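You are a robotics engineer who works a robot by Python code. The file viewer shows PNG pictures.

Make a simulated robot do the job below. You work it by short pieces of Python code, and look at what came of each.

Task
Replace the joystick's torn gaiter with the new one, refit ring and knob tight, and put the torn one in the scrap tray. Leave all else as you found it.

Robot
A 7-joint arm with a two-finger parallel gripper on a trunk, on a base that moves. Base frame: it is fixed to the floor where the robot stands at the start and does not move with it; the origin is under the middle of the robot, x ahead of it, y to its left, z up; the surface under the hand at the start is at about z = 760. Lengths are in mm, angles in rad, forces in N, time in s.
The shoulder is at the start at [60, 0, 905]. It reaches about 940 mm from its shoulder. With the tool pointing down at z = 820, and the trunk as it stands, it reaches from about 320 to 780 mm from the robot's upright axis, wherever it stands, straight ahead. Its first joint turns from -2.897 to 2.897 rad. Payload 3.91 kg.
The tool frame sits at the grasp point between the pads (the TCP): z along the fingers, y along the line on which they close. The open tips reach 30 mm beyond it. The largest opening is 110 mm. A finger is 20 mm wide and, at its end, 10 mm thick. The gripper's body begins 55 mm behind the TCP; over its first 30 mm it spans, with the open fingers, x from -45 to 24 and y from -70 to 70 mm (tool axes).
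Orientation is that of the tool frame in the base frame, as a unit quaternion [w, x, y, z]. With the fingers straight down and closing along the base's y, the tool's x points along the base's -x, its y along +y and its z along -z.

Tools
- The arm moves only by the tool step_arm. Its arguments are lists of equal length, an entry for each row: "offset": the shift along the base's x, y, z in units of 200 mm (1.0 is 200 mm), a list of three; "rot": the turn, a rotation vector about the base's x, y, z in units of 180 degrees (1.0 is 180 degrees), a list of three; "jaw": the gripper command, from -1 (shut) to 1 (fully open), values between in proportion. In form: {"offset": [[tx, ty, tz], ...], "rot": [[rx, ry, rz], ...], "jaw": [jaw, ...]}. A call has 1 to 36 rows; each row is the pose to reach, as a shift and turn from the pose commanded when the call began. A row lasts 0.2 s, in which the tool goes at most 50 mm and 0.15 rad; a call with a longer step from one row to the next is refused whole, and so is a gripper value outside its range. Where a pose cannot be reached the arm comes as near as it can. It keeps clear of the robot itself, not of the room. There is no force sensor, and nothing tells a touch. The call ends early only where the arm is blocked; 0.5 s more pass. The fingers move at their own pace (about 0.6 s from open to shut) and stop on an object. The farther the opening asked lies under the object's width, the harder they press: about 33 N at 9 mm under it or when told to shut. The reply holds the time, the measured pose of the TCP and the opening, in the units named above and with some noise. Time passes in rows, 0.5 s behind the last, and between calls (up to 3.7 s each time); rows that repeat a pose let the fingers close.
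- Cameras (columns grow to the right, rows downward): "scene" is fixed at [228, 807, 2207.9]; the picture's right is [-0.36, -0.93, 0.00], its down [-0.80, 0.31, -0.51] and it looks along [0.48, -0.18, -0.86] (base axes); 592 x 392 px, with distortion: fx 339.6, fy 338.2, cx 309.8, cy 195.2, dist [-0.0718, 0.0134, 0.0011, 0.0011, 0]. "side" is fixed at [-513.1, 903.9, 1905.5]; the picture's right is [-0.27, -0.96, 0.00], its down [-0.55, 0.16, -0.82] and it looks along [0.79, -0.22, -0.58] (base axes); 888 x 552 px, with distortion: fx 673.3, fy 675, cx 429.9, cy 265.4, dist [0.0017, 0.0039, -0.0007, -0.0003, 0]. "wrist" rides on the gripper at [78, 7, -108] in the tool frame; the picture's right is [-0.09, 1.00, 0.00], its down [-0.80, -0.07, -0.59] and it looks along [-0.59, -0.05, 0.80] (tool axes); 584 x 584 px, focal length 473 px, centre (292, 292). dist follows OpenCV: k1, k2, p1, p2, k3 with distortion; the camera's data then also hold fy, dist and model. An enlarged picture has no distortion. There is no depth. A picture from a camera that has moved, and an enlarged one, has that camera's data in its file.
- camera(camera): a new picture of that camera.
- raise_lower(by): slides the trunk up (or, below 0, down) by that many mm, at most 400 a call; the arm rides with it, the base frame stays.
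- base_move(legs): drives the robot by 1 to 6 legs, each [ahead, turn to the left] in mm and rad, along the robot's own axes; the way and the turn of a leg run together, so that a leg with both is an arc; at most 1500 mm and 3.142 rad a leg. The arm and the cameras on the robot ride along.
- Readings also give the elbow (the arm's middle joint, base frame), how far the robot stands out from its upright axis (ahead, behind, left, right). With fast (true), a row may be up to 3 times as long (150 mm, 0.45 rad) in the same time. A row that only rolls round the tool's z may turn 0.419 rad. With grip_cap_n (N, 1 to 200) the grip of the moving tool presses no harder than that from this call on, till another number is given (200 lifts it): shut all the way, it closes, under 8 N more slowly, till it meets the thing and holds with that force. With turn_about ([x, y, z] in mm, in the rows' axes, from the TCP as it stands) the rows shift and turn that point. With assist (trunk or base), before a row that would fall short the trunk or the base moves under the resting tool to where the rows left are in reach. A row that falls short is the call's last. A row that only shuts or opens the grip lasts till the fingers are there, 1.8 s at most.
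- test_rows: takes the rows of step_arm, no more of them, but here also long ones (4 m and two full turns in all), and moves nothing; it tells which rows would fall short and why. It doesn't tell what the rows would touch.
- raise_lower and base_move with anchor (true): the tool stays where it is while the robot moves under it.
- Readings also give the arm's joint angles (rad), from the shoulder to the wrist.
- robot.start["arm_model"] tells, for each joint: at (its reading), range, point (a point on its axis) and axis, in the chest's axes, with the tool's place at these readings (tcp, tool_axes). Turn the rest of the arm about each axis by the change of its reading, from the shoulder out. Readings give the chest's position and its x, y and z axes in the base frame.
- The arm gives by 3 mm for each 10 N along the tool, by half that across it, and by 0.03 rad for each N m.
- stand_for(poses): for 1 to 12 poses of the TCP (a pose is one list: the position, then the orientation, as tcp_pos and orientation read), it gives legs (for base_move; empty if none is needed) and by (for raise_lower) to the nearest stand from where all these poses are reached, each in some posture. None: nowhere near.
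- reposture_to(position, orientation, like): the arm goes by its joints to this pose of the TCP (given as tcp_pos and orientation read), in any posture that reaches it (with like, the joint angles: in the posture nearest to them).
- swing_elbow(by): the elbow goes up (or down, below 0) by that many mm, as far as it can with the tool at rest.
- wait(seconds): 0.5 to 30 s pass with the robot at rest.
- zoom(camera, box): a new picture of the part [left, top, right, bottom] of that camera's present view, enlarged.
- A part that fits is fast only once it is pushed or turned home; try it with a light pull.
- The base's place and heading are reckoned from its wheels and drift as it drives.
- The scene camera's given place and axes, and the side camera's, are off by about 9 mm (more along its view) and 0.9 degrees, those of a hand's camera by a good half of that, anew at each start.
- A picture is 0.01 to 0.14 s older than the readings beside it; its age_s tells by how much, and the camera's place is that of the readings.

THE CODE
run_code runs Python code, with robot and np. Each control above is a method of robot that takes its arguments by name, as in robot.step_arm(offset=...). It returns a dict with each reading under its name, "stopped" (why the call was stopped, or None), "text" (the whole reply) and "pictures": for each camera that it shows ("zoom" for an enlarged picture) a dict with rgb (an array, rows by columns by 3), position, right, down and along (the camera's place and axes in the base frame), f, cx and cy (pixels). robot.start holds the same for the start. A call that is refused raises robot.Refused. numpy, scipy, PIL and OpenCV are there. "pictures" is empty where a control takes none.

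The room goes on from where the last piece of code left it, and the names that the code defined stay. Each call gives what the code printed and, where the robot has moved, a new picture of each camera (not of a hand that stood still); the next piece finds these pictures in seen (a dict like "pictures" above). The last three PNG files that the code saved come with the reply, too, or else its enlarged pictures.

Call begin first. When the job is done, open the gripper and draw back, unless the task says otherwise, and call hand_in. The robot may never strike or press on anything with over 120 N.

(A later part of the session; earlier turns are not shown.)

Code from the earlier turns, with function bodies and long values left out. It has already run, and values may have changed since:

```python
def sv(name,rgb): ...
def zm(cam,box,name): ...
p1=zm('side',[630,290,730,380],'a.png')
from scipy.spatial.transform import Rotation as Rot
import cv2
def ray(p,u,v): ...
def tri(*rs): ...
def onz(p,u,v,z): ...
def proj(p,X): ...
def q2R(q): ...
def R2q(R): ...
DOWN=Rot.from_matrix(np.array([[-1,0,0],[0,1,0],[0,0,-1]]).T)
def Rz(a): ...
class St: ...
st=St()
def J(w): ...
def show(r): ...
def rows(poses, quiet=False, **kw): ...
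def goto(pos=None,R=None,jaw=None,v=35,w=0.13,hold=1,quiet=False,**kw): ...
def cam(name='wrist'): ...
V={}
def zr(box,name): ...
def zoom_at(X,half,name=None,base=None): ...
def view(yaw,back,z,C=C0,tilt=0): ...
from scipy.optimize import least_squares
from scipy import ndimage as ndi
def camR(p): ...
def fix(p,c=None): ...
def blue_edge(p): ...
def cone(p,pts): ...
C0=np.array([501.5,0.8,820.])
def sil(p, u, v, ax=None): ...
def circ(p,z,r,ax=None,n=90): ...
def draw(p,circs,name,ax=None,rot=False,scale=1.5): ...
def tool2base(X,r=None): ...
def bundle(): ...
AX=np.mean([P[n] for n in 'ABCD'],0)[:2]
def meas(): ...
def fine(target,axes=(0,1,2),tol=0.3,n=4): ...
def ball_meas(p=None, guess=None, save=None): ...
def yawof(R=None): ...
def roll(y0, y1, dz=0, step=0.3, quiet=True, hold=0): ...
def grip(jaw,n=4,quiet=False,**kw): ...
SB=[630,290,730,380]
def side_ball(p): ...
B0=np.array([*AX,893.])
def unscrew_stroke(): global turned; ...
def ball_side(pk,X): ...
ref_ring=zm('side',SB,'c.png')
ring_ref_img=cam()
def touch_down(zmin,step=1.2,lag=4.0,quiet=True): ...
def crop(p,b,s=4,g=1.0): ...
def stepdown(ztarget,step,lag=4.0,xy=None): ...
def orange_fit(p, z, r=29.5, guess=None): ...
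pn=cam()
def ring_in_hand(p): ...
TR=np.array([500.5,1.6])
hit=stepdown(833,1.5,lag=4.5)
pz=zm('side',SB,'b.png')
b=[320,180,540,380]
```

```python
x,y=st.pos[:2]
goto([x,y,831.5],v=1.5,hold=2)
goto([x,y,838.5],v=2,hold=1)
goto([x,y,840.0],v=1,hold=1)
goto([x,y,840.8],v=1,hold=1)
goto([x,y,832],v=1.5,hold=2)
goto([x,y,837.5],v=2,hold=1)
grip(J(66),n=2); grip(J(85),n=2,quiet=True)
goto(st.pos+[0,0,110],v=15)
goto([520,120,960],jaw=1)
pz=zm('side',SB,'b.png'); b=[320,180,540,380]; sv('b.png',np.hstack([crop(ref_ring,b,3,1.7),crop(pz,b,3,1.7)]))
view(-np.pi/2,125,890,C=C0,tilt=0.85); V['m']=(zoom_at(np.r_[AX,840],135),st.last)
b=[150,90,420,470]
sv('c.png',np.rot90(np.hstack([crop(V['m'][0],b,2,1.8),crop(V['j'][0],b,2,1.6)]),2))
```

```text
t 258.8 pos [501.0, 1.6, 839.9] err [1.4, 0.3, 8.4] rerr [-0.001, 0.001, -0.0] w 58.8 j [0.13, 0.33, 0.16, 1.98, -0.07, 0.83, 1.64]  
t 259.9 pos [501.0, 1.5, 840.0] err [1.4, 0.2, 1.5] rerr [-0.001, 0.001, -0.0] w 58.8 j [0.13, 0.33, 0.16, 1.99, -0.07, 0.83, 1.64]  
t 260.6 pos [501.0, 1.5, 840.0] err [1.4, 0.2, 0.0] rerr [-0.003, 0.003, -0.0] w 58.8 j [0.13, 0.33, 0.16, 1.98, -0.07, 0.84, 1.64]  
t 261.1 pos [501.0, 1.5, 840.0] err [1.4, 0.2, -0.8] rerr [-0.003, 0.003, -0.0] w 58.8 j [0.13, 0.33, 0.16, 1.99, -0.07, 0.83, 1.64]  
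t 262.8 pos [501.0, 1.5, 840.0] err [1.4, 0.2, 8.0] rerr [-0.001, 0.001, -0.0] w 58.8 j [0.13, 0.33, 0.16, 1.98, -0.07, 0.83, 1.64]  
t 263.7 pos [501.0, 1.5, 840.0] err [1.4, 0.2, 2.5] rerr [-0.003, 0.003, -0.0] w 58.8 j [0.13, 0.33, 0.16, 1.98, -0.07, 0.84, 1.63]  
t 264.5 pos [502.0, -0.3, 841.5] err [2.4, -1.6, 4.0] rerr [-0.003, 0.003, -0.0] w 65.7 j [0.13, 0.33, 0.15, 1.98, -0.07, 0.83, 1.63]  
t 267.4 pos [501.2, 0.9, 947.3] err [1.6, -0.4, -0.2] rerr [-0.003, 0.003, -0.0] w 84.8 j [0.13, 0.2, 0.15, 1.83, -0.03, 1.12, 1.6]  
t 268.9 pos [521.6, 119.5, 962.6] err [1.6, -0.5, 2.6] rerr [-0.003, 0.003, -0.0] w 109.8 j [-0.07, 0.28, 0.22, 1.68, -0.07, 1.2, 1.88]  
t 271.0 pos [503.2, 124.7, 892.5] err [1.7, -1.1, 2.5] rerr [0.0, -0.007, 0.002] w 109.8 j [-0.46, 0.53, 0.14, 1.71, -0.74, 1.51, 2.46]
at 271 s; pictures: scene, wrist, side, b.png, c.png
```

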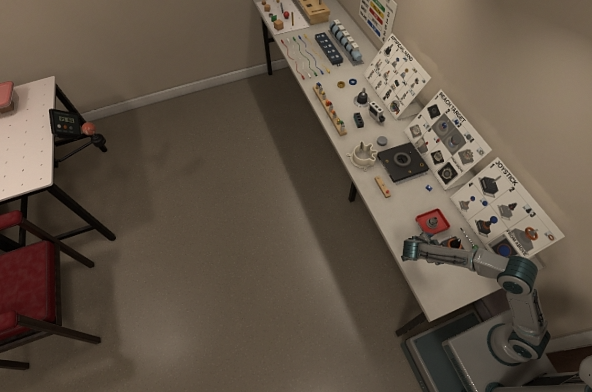

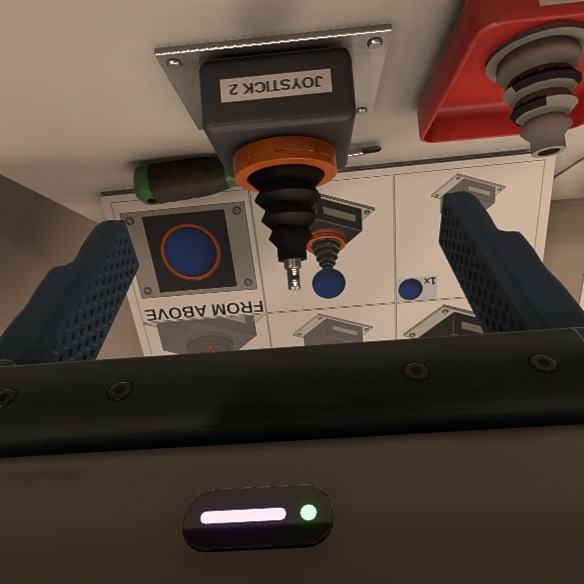

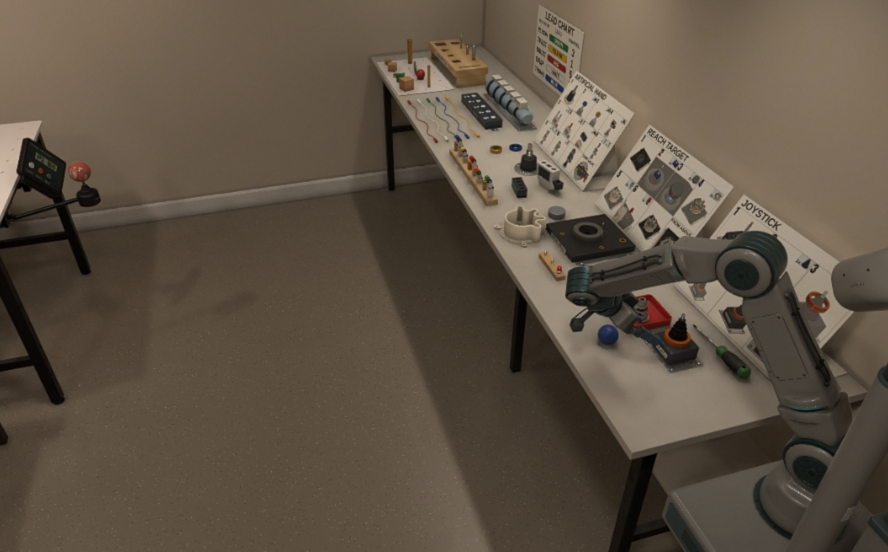

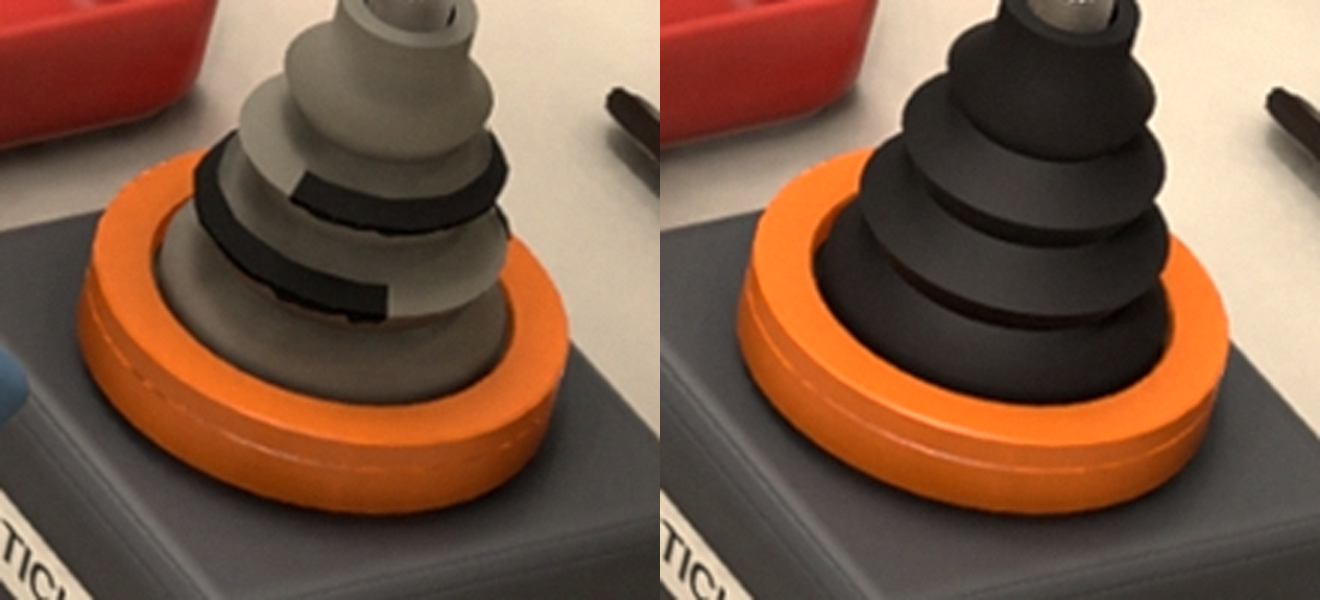

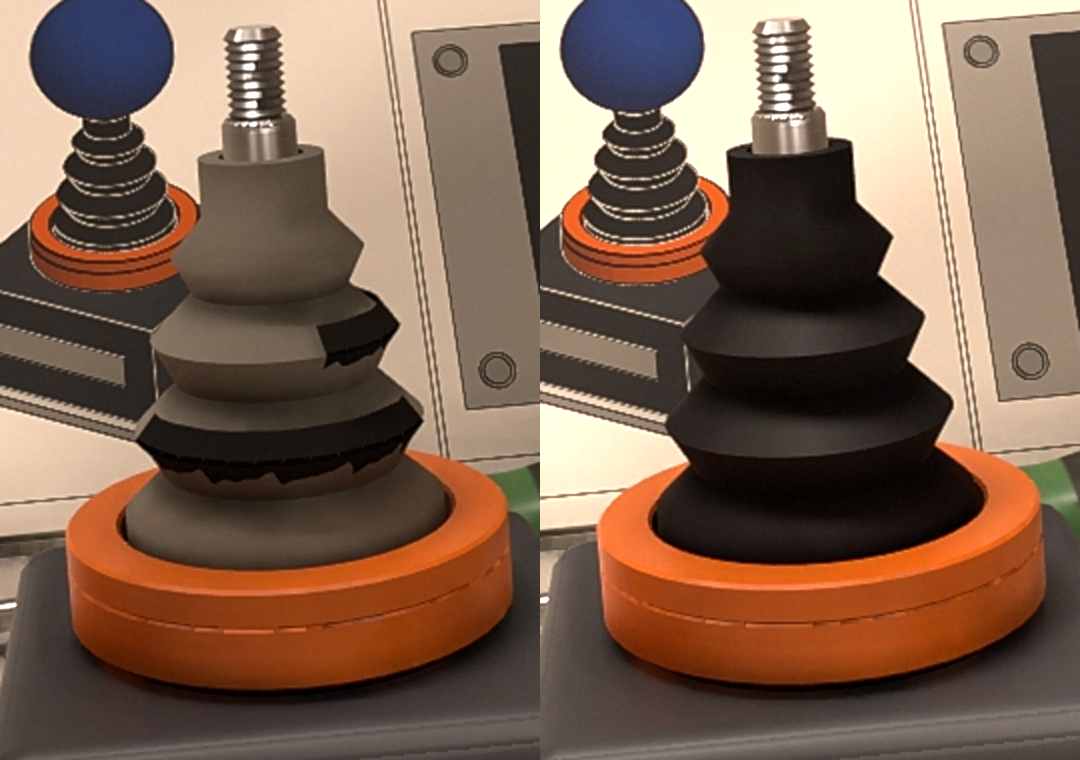

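```python
def ball_bear(z=None,tz=None,guess=None,p=None):
    # ball centre from its bearing, at a known base height z or a known tool depth tz
    p=cam() if p is None else p
    X,T=ball_meas(p,guess); o=fix(p)['position']; d=X-o
    if z is None: z=meas()[2]-tz
    X2=o+d*(z-o[2])/d[2]; T2=q2R(st.last['orientation']).inv().apply(X2-meas())
    print('   by bearing',np.round(X2,2).tolist(),'tool',np.round(T2,2).tolist(),'px',np.round(proj(fix(p),X),2).tolist()); return X2,T2
goto([540,135,940],Rz(-np.pi/2)*DOWN,jaw=J(85))
goto([586,134,860],v=25,hold=2)
Xk,_=ball_bear(z=783,guess=[587,134,783])
goto(np.r_[Xk[:2],815]-[1.3,0,1.2],v=10,hold=2)
Xk,_=ball_bear(z=783,guess=[587,134,783])
e=np.r_[Xk[:2],815]-meas()
goto(st.pos+0.6*e+[0,0,-16],v=5,hold=2,jaw=J(62))
Xk,Tk=ball_bear(z=783,guess=[587,134,783])
```

```text
t 272.9 pos [542.5, 137.2, 940.7] err [2.5, 2.2, 0.7] rerr [-0.003, 0.003, 0.003] w 84.7 j [-0.07, 0.36, 0.27, 1.63, -0.1, 1.17, 1.93]  
t 274.5 pos [587.3, 134.8, 860.0] err [1.3, 0.8, 0.0] rerr [0.004, 0.001, 0.003] w 84.7 j [-0.06, 0.55, 0.27, 1.58, -0.16, 1.03, 1.94]  
ball base [584.69, 134.77, 781.97] tool [-0.36, -2.5, 78.04] n 106 sd 0.23
   by bearing [584.74, 135.19, 783.0] tool [0.07, -2.45, 77.0] px [281.96, 176.57]
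t 276.0 pos [584.5, 135.3, 812.9] err [1.1, 0.1, -0.9] rerr [0.004, 0.001, 0.003] w 84.7 j [-0.07, 0.6, 0.25, 1.64, -0.17, 0.93, 1.95]  
ball base [586.06, 134.6, 781.83] tool [-0.84, 1.6, 31.07] n 85 sd 0.28
   by bearing [586.11, 135.23, 783.0] tool [-0.2, 1.65, 29.9] px [289.29, 228.35]
t 277.1 pos [586.6, 136.0, 799.4] err [2.2, 0.9, 0.3] rerr [0.004, 0.001, 0.003] w 61.6 j [-0.08, 0.62, 0.24, 1.65, -0.18, 0.9, 1.96]  
ball base [585.25, 134.07, 780.28] tool [-2.0, -1.32, 19.12] n 79 sd 0.61
   by bearing [585.42, 135.68, 783.0] tool [-0.38, -1.15, 16.4] px [285.64, 248.29]
at 277 s; pictures: scene, wrist, side
```

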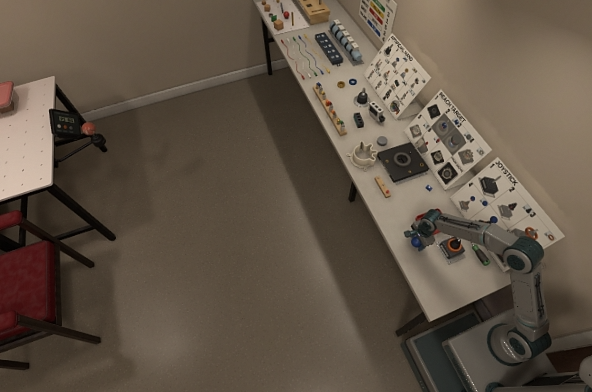

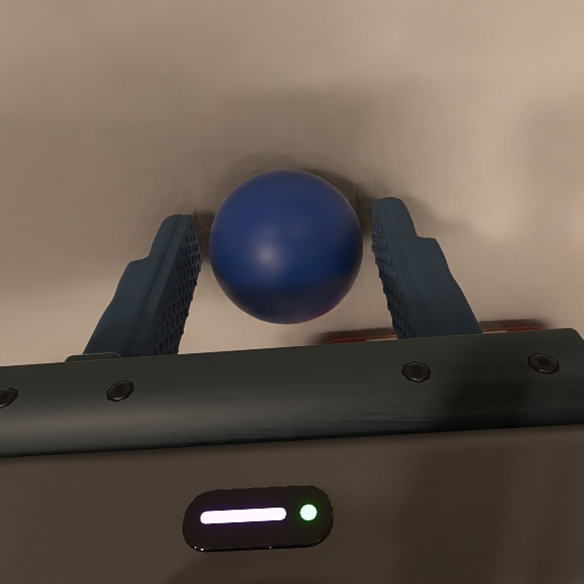

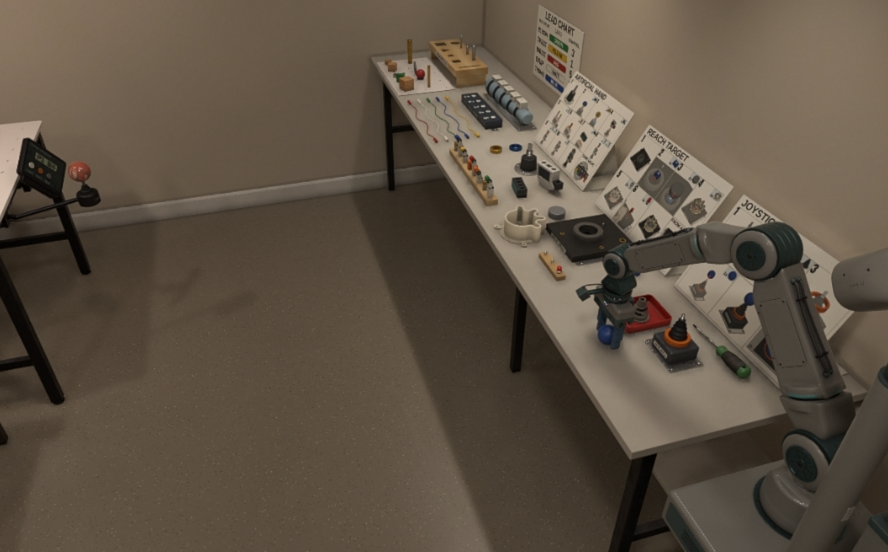

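```python
grip(-1,n=2)
ball_bear(tz=16.4)
KZ_TBL=meas()[2]
goto(st.pos+[0,0,15],v=5)
goto([580,130,965],v=25,hold=2)
ball_bear(tz=16.4)
for k,(p,r) in V.items():
    R=q2R(r['orientation']); print(k,np.round(R.inv().apply(p['position']-np.array(r['tcp_pos'])),1),np.round(Rot.from_matrix(R.as_matrix().T@camR(p)).as_rotvec(),4).tolist())
```

```text
t 278.3 pos [586.7, 136.0, 799.8] err [2.3, 0.9, 0.7] rerr [0.004, 0.001, 0.003] w 50.0 j [-0.08, 0.62, 0.24, 1.65, -0.18, 0.9, 1.96]  
ball base [584.34, 133.93, 780.13] tool [-2.15, -2.34, 19.66] n 44 sd 0.22
   by bearing [584.56, 135.85, 783.4] tool [-0.22, -2.12, 16.4] px [282.78, 247.89]
t 279.3 pos [586.1, 135.7, 814.1] err [1.7, 0.6, 0.0] rerr [0.001, 0.001, 0.003] w 50.0 j [-0.08, 0.6, 0.24, 1.63, -0.17, 0.93, 1.95]  
t 281.1 pos [581.0, 129.8, 966.5] err [1.0, -0.2, 1.5] rerr [0.001, 0.004, 0.003] w 50.0 j [-0.05, 0.44, 0.28, 1.44, -0.12, 1.29, 1.9]  
ball base [580.2, 128.83, 948.23] tool [-0.99, -0.73, 18.28] n 48 sd 0.23
   by bearing [580.32, 129.94, 950.1] tool [0.12, -0.61, 16.4] px [283.39, 247.34]
s0 [  76.     6.9 -108.9] [-0.4813, -0.5261, 1.5943]
z0 [  76.     6.9 -108.9] [-0.4813, -0.5261, 1.5943]
a [  78.4    9.3 -110.1] [-0.4812, -0.5262, 1.5961]
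b [  77.     7.6 -108.3] [-0.4833, -0.527, 1.5961]
c [  77.8    6.5 -108.9] [-0.4858, -0.525, 1.5969]
d [  77.2    6.5 -108.8] [-0.4821, -0.5274, 1.5992]
e [  77.2    7.3 -108.7] [-0.4823, -0.5249, 1.5986]
f [  77.2    7.1 -108.6] [-0.4832, -0.5227, 1.5977]
g [  78.5    8.5 -107.9] [-0.4829, -0.526, 1.5994]
h [  78.1    6.4 -108.9] [-0.4847, -0.5255, 1.5947]
i [  76.3    7.4 -109.3] [-0.4835, -0.5239, 1.5959]
j [  77.8    9.  -108.8] [-0.4833, -0.5279, 1.5979]
k [  77.6    7.2 -107.9] [-0.4831, -0.5238, 1.5968]
l [  78.     7.5 -108.3] [-0.4851, -0.5273, 1.5964]
m [  76.9    8.  -107.3] [-0.4833, -0.5281, 1.5954]
at 281 s; pictures: scene, wrist, side
```

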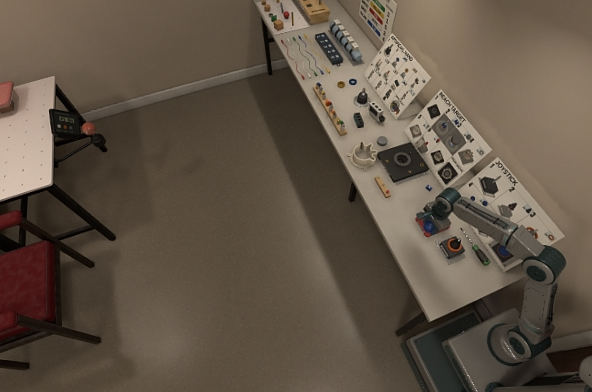

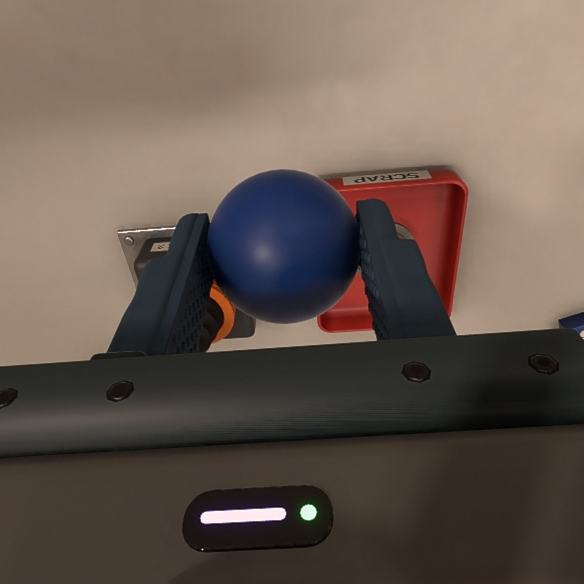

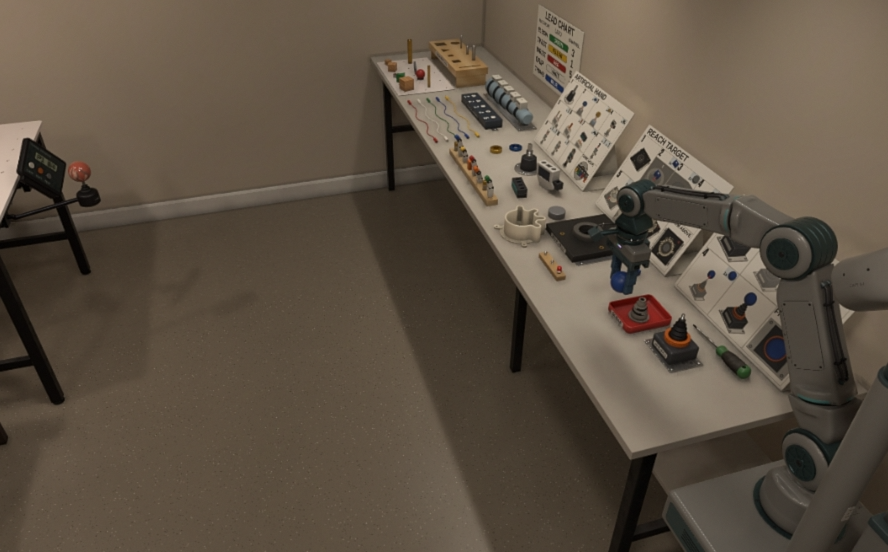

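```python
KC=np.array([499.6,1.2])
goto(np.r_[KC,960],v=25,hold=1)
goto(np.r_[KC,926],v=6,hold=2)
pz=zm('side',[650,280,720,350],'a.png')
hit=stepdown(909,1.2,lag=4.2); print(hit)
ball_bear(tz=16.4)
pz=zm('side',[650,280,720,350],'b.png')
```

```text
t 283.0 pos [500.8, 1.4, 961.0] err [1.2, 0.2, 1.0] rerr [0.001, 0.001, 0.003] w 50.0 j [0.17, 0.18, 0.2, 1.8, -0.04, 1.16, 1.61]  
t 284.7 pos [502.5, 2.9, 928.2] err [2.9, 1.7, 2.2] rerr [0.001, 0.004, 0.003] w 50.0 j [0.17, 0.22, 0.19, 1.86, -0.04, 1.07, 1.61]  
(924.8, [501.6, 2.5, 925.8])
(923.6, [500.1, 0.6, 924.8])
(922.4, [502.0, 1.9, 923.7])
(921.2, [501.4, 2.3, 921.7])
(920.0, [501.1, 1.9, 921.5])
(918.8, [501.7, 0.8, 919.9])
(917.6, [500.2, 1.1, 918.8])
(916.4, [501.3, 1.7, 918.4])
(915.2, [501.3, 1.6, 918.4])
(914.0, [501.3, 1.6, 918.4])
True
ball base [500.21, 0.08, 899.93] tool [-1.56, -1.09, 18.47] n 48 sd 0.44
   by bearing [500.35, 1.31, 902.0] tool [-0.34, -0.95, 16.4] px [283.43, 247.77]
at 289 s; pictures: scene, wrist, side, a.png, b.png
```

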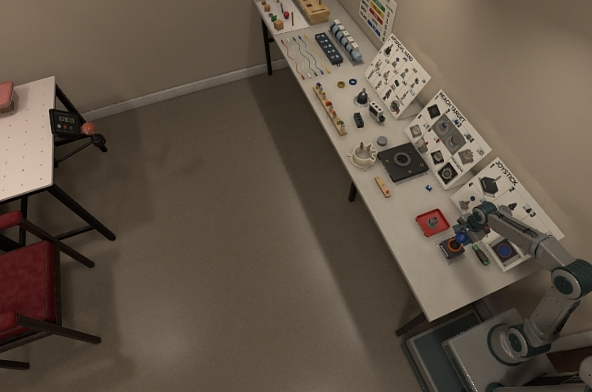

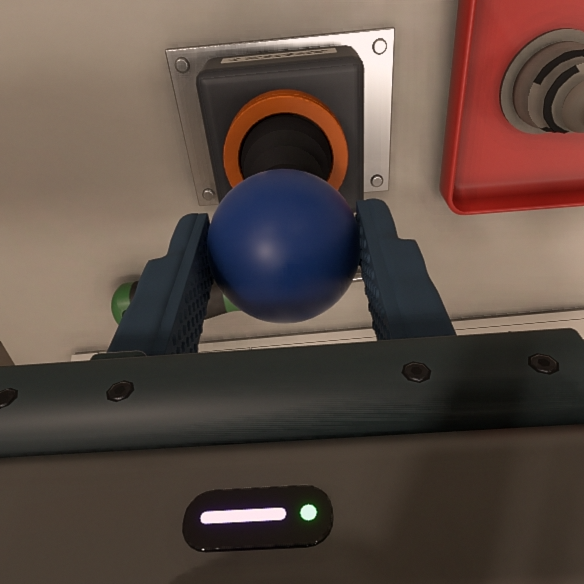

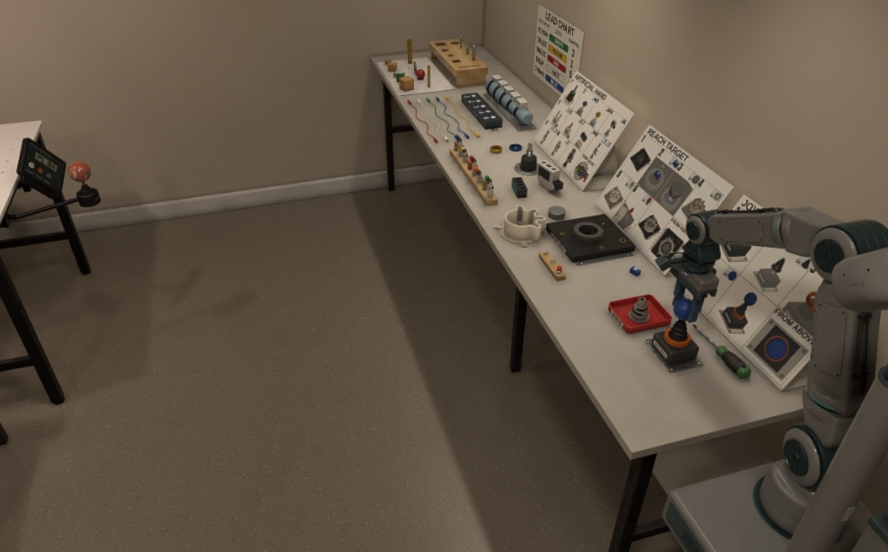

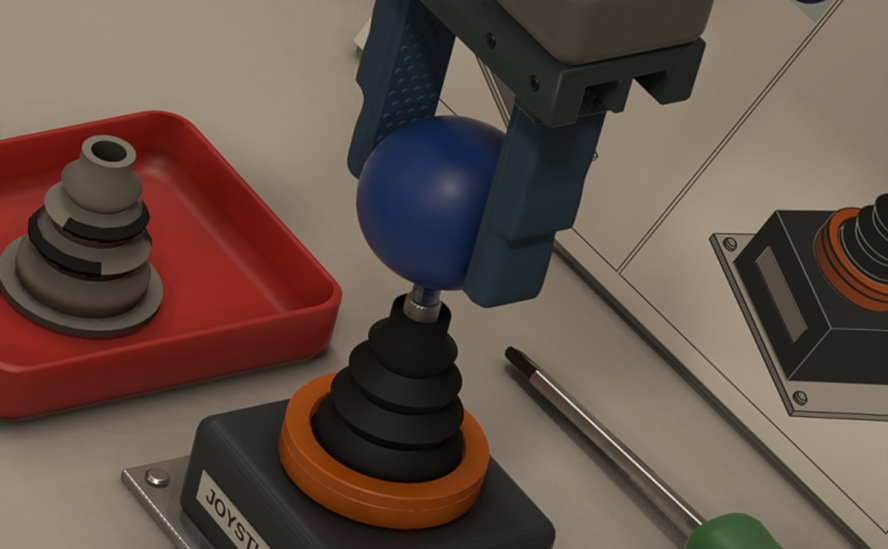

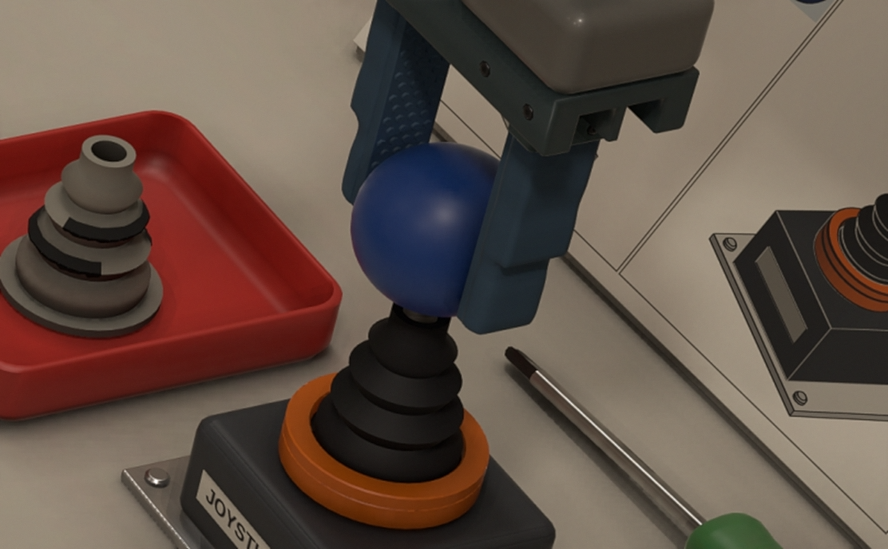

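```python
SB2=[650,280,720,350]
def side_fit(p,guess,R=25.5):
    # outline of the ball against brighter, non-blue background, in a side-camera zoom; returns unit direction
    a=cv2.GaussianBlur(p['rgb'].astype(np.float32),(0,0),0.8); b=(a[...,2]-a[...,1])/(a.sum(2)+25)
    X=np.array(guess,float)
    o=np.array(p['position']); d=X-o; L=np.linalg.norm(d); d/=L; al=np.arcsin(R/L)
    for span in (0.25,0.1,0.05):
        e1=np.cross(d,p['down']); e1/=np.linalg.norm(e1); e2=np.cross(d,e1); D=[]
        for t in np.linspace(0,2*np.pi,180,endpoint=False):
            s=al*np.linspace(1-span,1+span,81); dirs=np.cos(s)[:,None]*d+np.sin(s)[:,None]*(np.cos(t)*e1+np.sin(t)*e2)
            zz=dirs@p['along']; u=p['cx']+p['f']*(dirs@p['right'])/zz; v=p['cy']+p['f']*(dirs@p['down'])/zz
            pr=ndi.map_coordinates(a[...,0],[v,u],order=1); pb=ndi.map_coordinates(b,[v,u],order=1)
            if pr[-4:].mean()<90 or pb[:4].mean()<0.02: continue
            g=np.gradient(ndi.gaussian_filter1d(pr,2)); k=np.argmax(g)
            if 0<k<80: D.append(dirs[k])
        D=np.array(D)
        def rs(x):
            dd=d+x[0]*e1+x[1]*e2; dd=dd/np.linalg.norm(dd); return (np.arccos(np.clip(D@dd,-1,1))-al)*L
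        s=least_squares(rs,[0,0],loss='cauchy',f_scale=0.2,x_scale=1e-3); d=d+s.x[0]*e1+s.x[1]*e2; d/=np.linalg.norm(d)
    return o+d*L,len(D),np.median(s.fun)
o,d=ray(p1,471.5,127.5); B1g=o+d*np.linalg.norm(B0-o)
B1,n,m=side_fit(p1,B1g); print(B1,n,m)
def knob_h(name=None,g=6):
    p=robot.zoom(camera='side',box=SB2)['pictures']['zoom']
    if name: sv(name,p['rgb'])
    X,n,m=side_fit(p,B1+[0,0,g]); o=np.array(p['position']); d=X-o
    t=((B1[:2]-o[:2])@d[:2])/(d[:2]@d[:2]); Y=o+t*d
    print('knob over first seat %.2f, sideways %.2f (n %d, %.2f)'%(Y[2]-B1[2],np.linalg.norm(Y[:2]-B1[:2]),n,m)); return Y[2]-B1[2]
knob_h();
```

```text
[506.7  -7.4 906.2] 151 0.4168350821698198
knob over first seat 4.85, sideways 0.06 (n 56, 0.10)
at 289 s; pictures: 411_zoom.png
```

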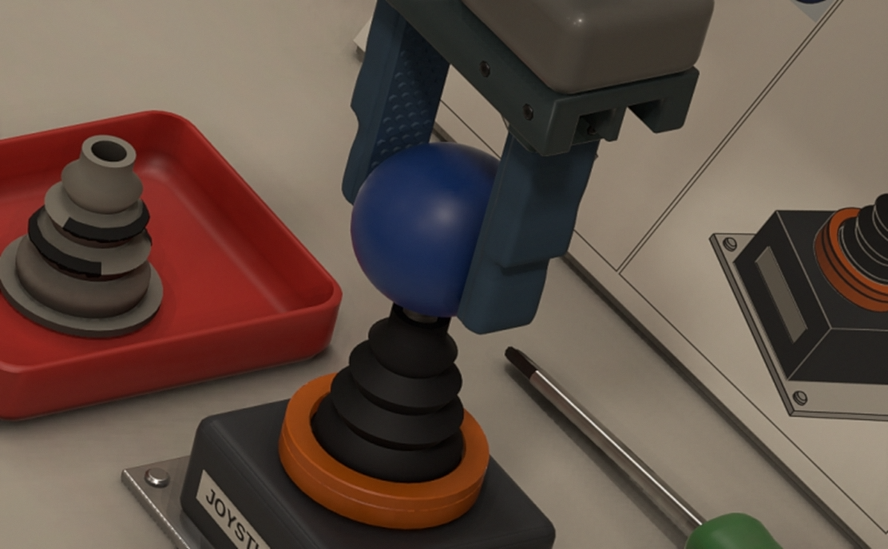

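```python
def yaw_err():
    return float((q2R(st.last['orientation'])*st.R.inv()).as_rotvec()[2])
goto(np.r_[KC,914.8],v=1,hold=0,quiet=True)
roll(-np.pi/2,-2.7,dz=-0.25,step=0.12,quiet=False)
tin=2.7-np.pi/2
goto(st.pos+[0,0,1.2],hold=0,quiet=True)
grip(J(58),n=2,quiet=True); grip(J(76),n=1)
roll(-2.7,0.8,step=0.41)
h=knob_h('a.png',5)
KC=np.array([499.4,1.3])
def screw_stroke(h,y0=2.2,y1=-2.6,ycur=0.8,parts=4,step=0.25,press=1.5):
    global tin
    roll(ycur,y0,step=0.41)
    goto(np.r_[KC,910.0+h],jaw=J(62),hold=1,quiet=True)
    grip(-1,n=2,quiet=True); log=[(meas().tolist(),round(yaw_err(),3),st.last['grip_width'])]
    goto(st.pos-[0,0,press],hold=0,quiet=True)
    ys=np.linspace(y0,y1,parts+1)
    for a,b in zip(ys[:-1],ys[1:]):
        roll(a,b,dz=(b-a)/2/np.pi*1.25,step=step); tin+=a-b; log.append((meas().tolist(),round(yaw_err(),3),st.last['grip_width']))
        if yaw_err()>0.02: y1=b; break
    for l in log: print(l)
    print('turns in',round(tin/2/np.pi,2)); return y1
def release_and_look(y,name=None,g=3,press=1.5):
    goto(st.pos+[0,0,press],hold=0,quiet=True)
    grip(J(58),n=1,quiet=True); grip(J(90),n=1,quiet=True)
    roll(y,2.4,step=0.41)
    return knob_h(name,g)
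y=screw_stroke(h)
goto(st.pos+[0,0,4.5],v=1.5); goto(st.pos-[0,0,4.5],v=2.5,quiet=True)
h=release_and_look(y,'b.png',4)
```

```text
t 292.3 pos [501.6, 1.4, 918.2] err [2.0, 0.2, 3.7] rerr [0.005, -0.005, 0.002] w 50.3 j [0.02, 0.22, 0.03, 1.88, -0.0, 1.03, 2.7]  
t 294.2 pos [500.9, 1.4, 918.6] err [1.3, 0.2, 2.9] rerr [0.005, -0.003, -0.0] w 76.2 j [0.02, 0.22, 0.03, 1.88, -0.0, 1.03, 2.7]  
knob over first seat 4.44, sideways 0.03 (n 117, 0.39)
([500.5, 1.4, 915.7], 0.002, 48.5)
([500.7, 1.4, 915.5], -0.003, 48.5)
([500.7, 1.3, 915.3], 0.002, 48.5)
([501.8, 1.4, 914.3], -0.004, 48.5)
([501.7, 1.4, 914.1], -0.003, 48.5)
turns in 0.94
t 306.6 pos [501.7, 1.4, 914.1] err [2.3, 0.1, -2.4] rerr [0.002, 0.001, -0.001] w 48.5 j [0.05, 0.22, 0.06, 1.89, -0.01, 1.03, 2.62]  
knob over first seat 4.28, sideways 0.28 (n 150, 0.40)
at 313 s; pictures: scene, wrist, side, a.png, b.png
```

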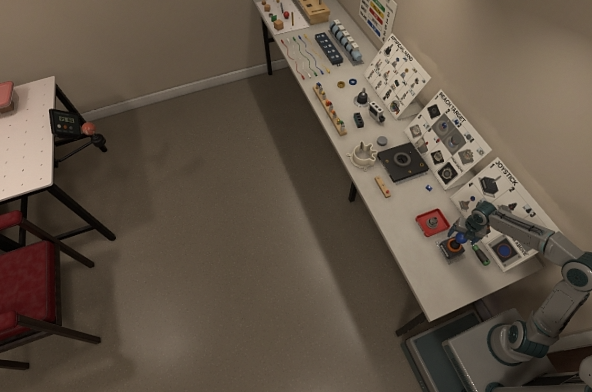

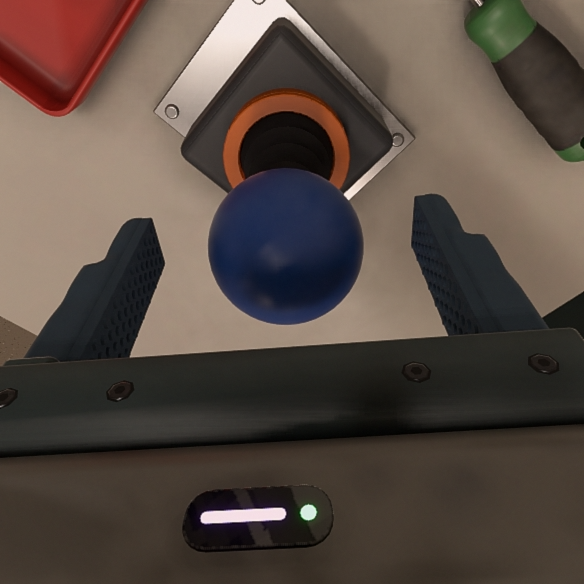

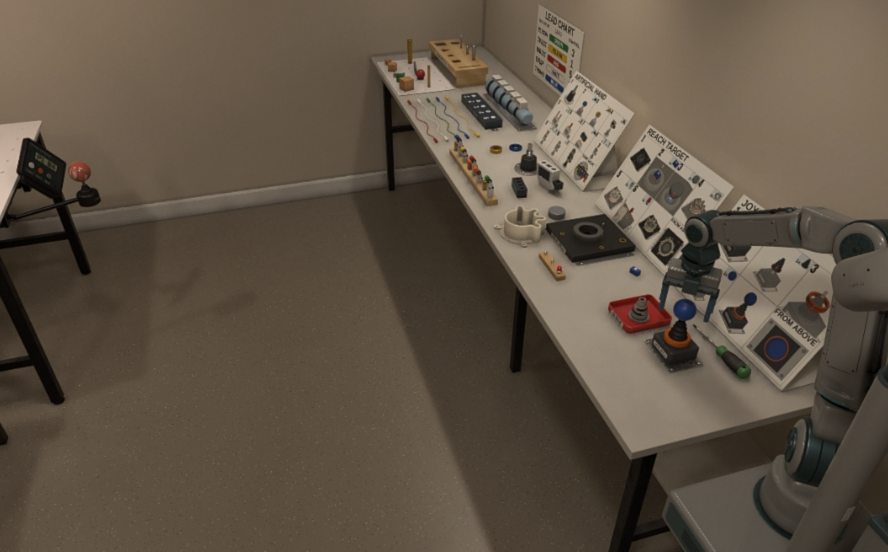

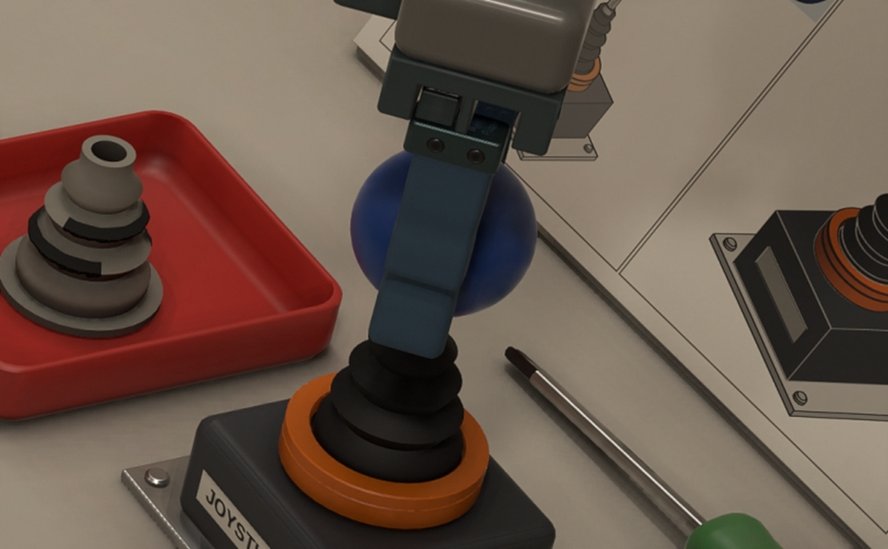

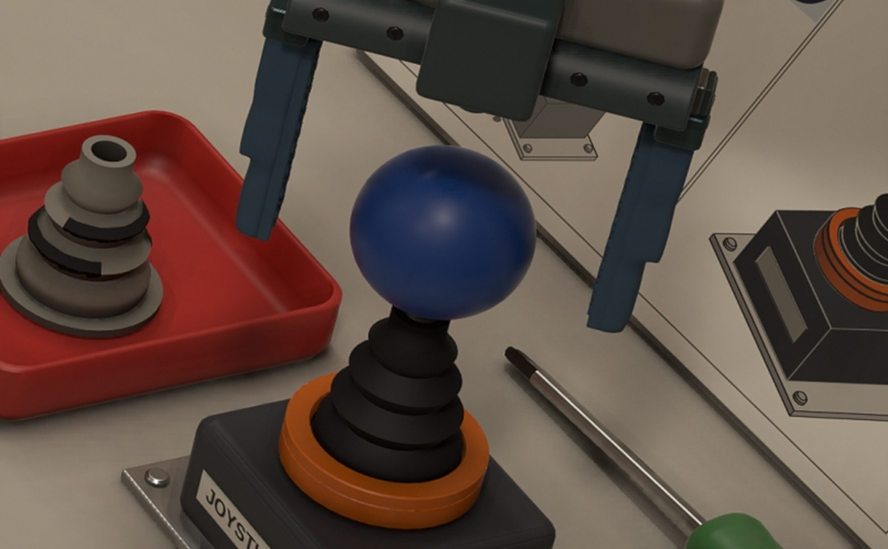

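```python
for i in range(3):
    y=screw_stroke(h,y0=2.4,ycur=2.4)
    h=release_and_look(y,'b.png',max(h-1,0))
    if y>-2.5 or h<1.1: break
```

```text
([500.6, 2.2, 915.8], -0.001, 50.4)
([500.7, 2.2, 915.5], -0.002, 50.4)
([500.7, 2.1, 915.3], -0.004, 50.4)
([501.0, 0.5, 914.0], -0.005, 50.4)
([500.9, 0.6, 913.8], -0.005, 50.4)
turns in 1.74
knob over first seat 2.96, sideways 0.05 (n 150, 0.38)
([500.6, 1.0, 913.6], 0.003, 49.1)
([501.3, 0.5, 914.8], 0.003, 49.1)
([501.4, 0.2, 914.6], 0.002, 49.1)
([501.1, 0.1, 914.3], -0.003, 49.1)
([501.0, 1.5, 914.8], -0.003, 49.1)
turns in 2.54
knob over first seat 2.29, sideways 0.30 (n 151, 0.38)
([501.0, 1.9, 913.9], 0.001, 50.1)
([501.9, 2.9, 913.9], 0.005, 50.1)
([501.0, 1.5, 914.2], -0.0, 50.1)
([500.5, 1.0, 913.9], 0.003, 50.1)
([500.5, 1.6, 913.4], 0.001, 50.1)
turns in 3.33
knob over first seat 0.89, sideways 0.03 (n 149, 0.34)
at 354 s; pictures: scene, wrist, side, b.png
```

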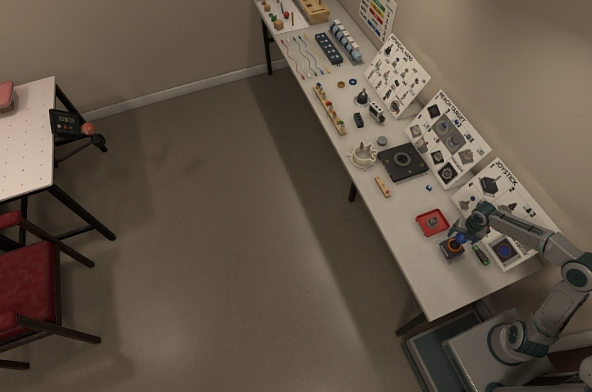

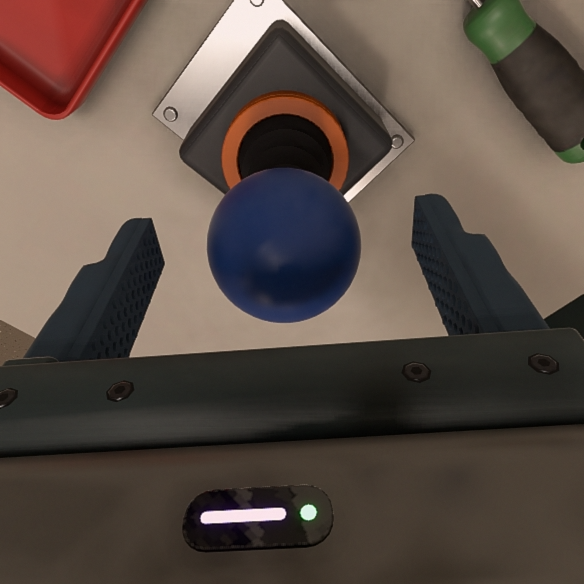

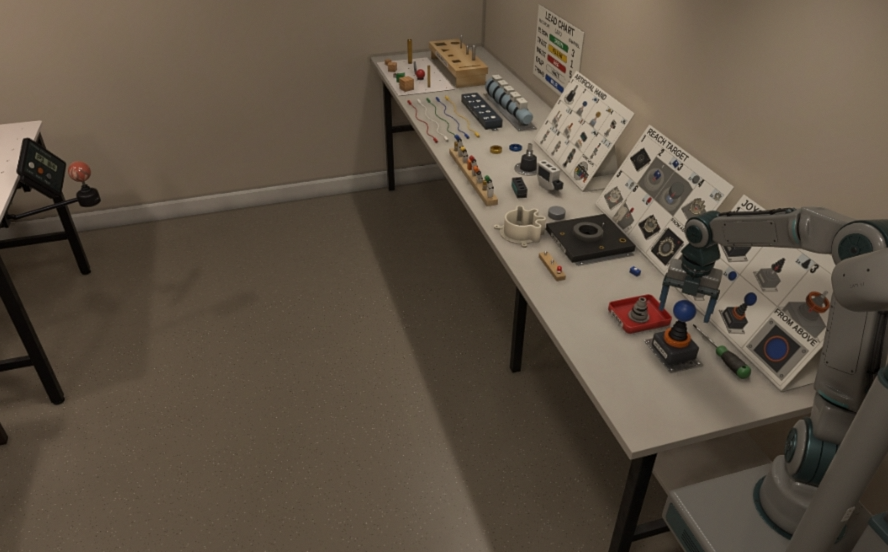

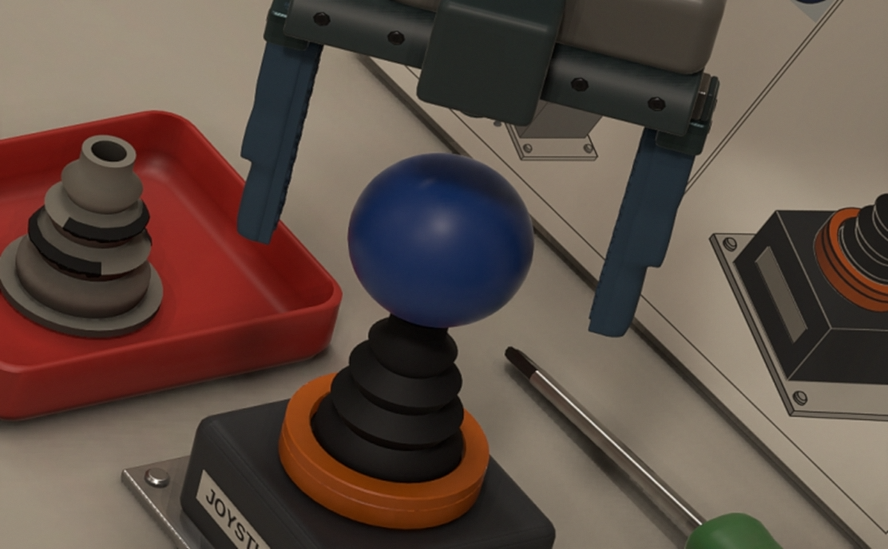

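```python
def tighten(y0,y1,h,step=0.25,lim=0.022):
    global tin
    goto(np.r_[KC,909.5+h],jaw=J(62),hold=1,quiet=True)
    grip(-1,n=3,quiet=True); print('w',st.last['grip_width'],meas())
    goto(st.pos-[0,0,0.8],hold=0,quiet=True)
    y=y0
    while y-step>=y1-1e-6:
        roll(y,y-step,dz=-step/2/np.pi*1.25,step=step/2+1e-6); y-=step; tin+=step
        print(round(y,2),round(tin/2/np.pi,2),round(yaw_err(),3),meas(),st.last['grip_width'])
        if yaw_err()>lim: break
    return y
y=tighten(2.4,-2.6,h)
```

```text
w 49.7 [501.3   2.3 912.3]
2.15 3.37 0.003 [501.4   2.4 912.2] 49.7
1.9 3.41 0.002 [501.5   2.4 912.2] 49.7
1.65 3.45 0.004 [501.6   2.4 912.1] 49.7
1.4 3.49 -0.001 [501.7   2.4 912.1] 49.7
1.15 3.53 0.002 [501.7   2.3 912. ] 49.7
0.9 3.57 0.002 [501.8   2.2 912. ] 49.7
0.65 3.61 0.001 [500.9   1.  911.2] 49.7
0.4 3.65 0.001 [501.    1.  911.2] 49.7
0.15 3.69 -0.002 [501.    0.8 911.1] 49.7
-0.1 3.73 -0.002 [501.    0.7 911.1] 49.7
-0.35 3.77 0.002 [501.    0.6 911. ] 49.7
-0.6 3.81 0.001 [500.9   0.5 911. ] 49.7
-0.85 3.85 0.001 [500.9   0.5 910.9] 49.7
-1.1 3.89 -0.001 [501.6  -0.1 912.4] 49.7
-1.35 3.93 0.0 [501.4  -0.1 912.3] 49.7
-1.6 3.97 0.007 [501.3  -0.1 912.3] 49.7
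-1.85 4.01 0.02 [501.3   0.4 912.3] 49.5
-2.1 4.05 0.038 [501.3   2.2 911. ] 50.0
at 370 s; pictures: scene, wrist, side
```

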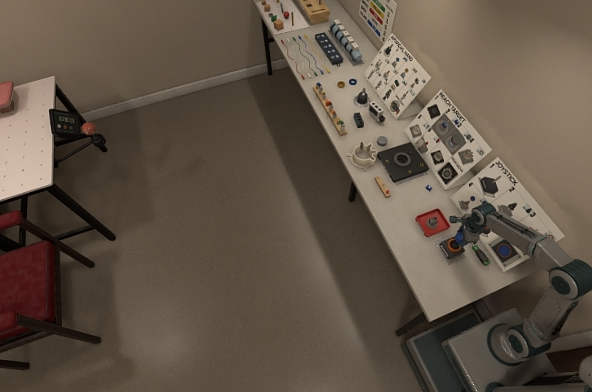

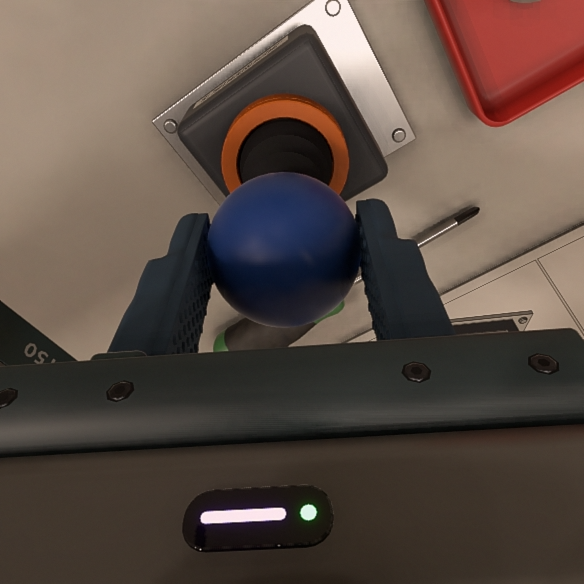

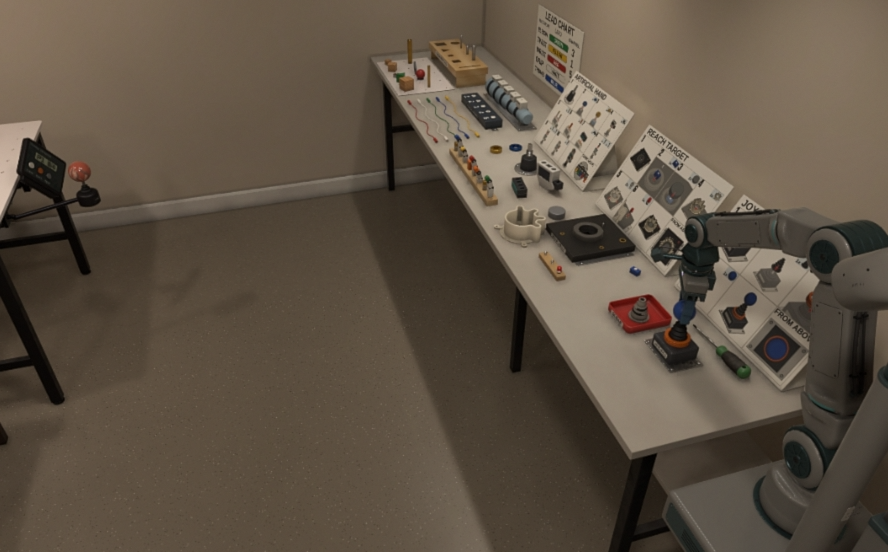

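```python
for i in range(3):
    roll(y,y-0.12,step=0.06); y-=0.12
    print(round(y,2),round(yaw_err(),3),meas(),st.last['grip_width'])
    if yaw_err()>0.055: break
le=yaw_err()
roll(y,y+le*0.9,step=0.06); y+=le*0.9; print(round(yaw_err(),3))
h=release_and_look(y,'b.png',0,press=1.0)
```

```text
-2.22 0.032 [500.1   0.5 910.8] 50.5
-2.34 0.03 [501.4   3.1 911.7] 50.1
-2.46 0.027 [501.1   1.5 912. ] 49.1
0.003
knob over first seat -0.01, sideways 0.01 (n 147, 0.28)
at 377 s; pictures: scene, wrist, side, b.png
```

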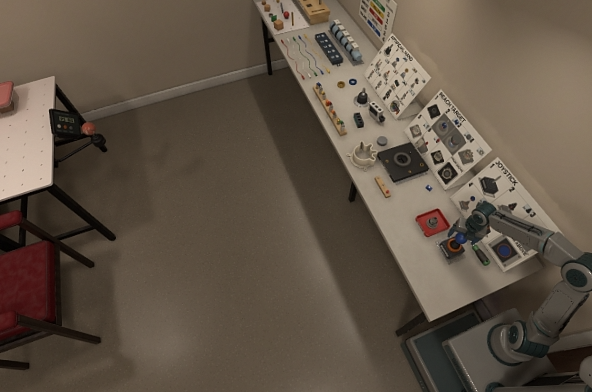

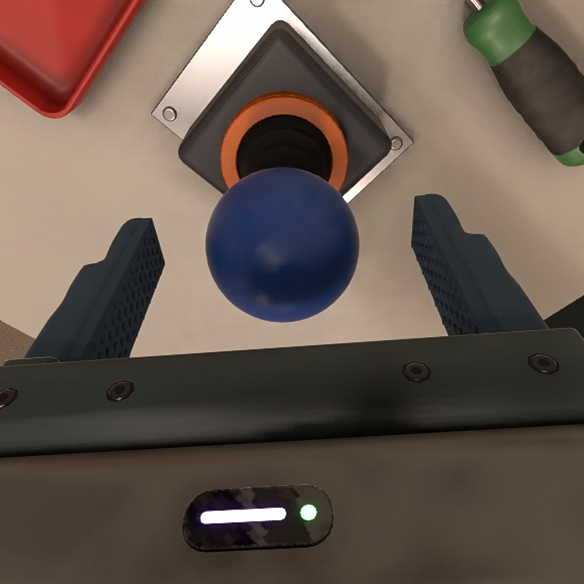

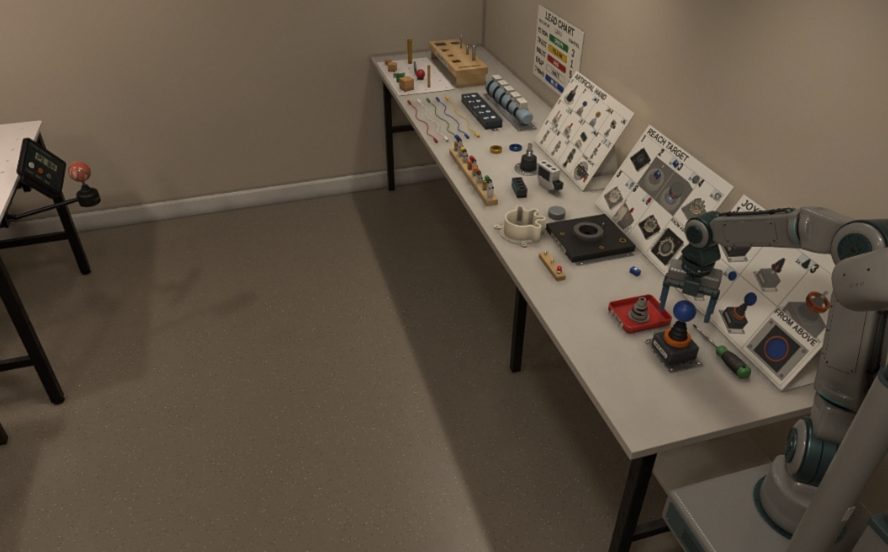

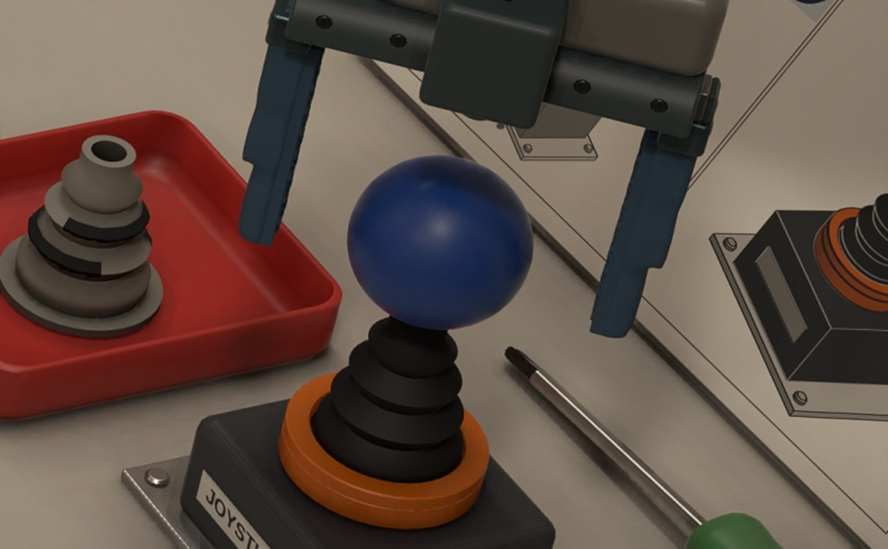

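```python
grip(1,n=1,quiet=True)
goto(st.pos+[0,0,100],v=20,quiet=True)
roll(2.4,-np.pi/2,step=0.4)
goto([505,125,980],v=30,quiet=True)
view(-np.pi/2,125,890,C=C0,tilt=0.85); V['n']=(zoom_at(C0+[0,0,15],160),st.last)
b=[150,130,420,560]
sv('a.png',np.rot90(np.hstack([crop(V['n'][0],b,2,1.8),crop(V['f'][0],b,2,1.6)]),2))
goto([490,125,1000],Rz(-np.pi/2)*DOWN,quiet=True)
goto([407.6,-49.9,1066],DOWN,hold=3)
pz=zm('side',SB,'b.png'); sv('b.png',np.vstack([p1['rgb'],pz['rgb']]))
knob_h(g=0)
a=cam('side')['rgb'].astype(float); a0=robot.start['pictures']['side']['rgb'].astype(float)
d=cv2.GaussianBlur(np.abs(a*a0.mean()/a.mean()-a0).max(2),(0,0),1); sv('c.png',np.clip(d*6,0,255))
```

```text
t 385.7 pos [502.7, 125.4, 893.8] err [1.2, -0.4, 3.8] rerr [-0.0, 0.001, -0.001] w 110.1 j [-0.32, 0.55, 0.32, 1.7, -0.8, 1.58, 2.5]  
t 390.8 pos [408.9, -50.1, 1070.0] err [1.3, -0.2, 4.0] rerr [0.0, 0.0, -0.004] w 110.1 j [0.35, -0.1, 0.19, 1.81, 0.02, 1.43, -0.16]  
knob over first seat 0.02, sideways 0.02 (n 150, 0.33)
at 391 s; pictures: scene, wrist, side, a.png, b.png, c.png
```

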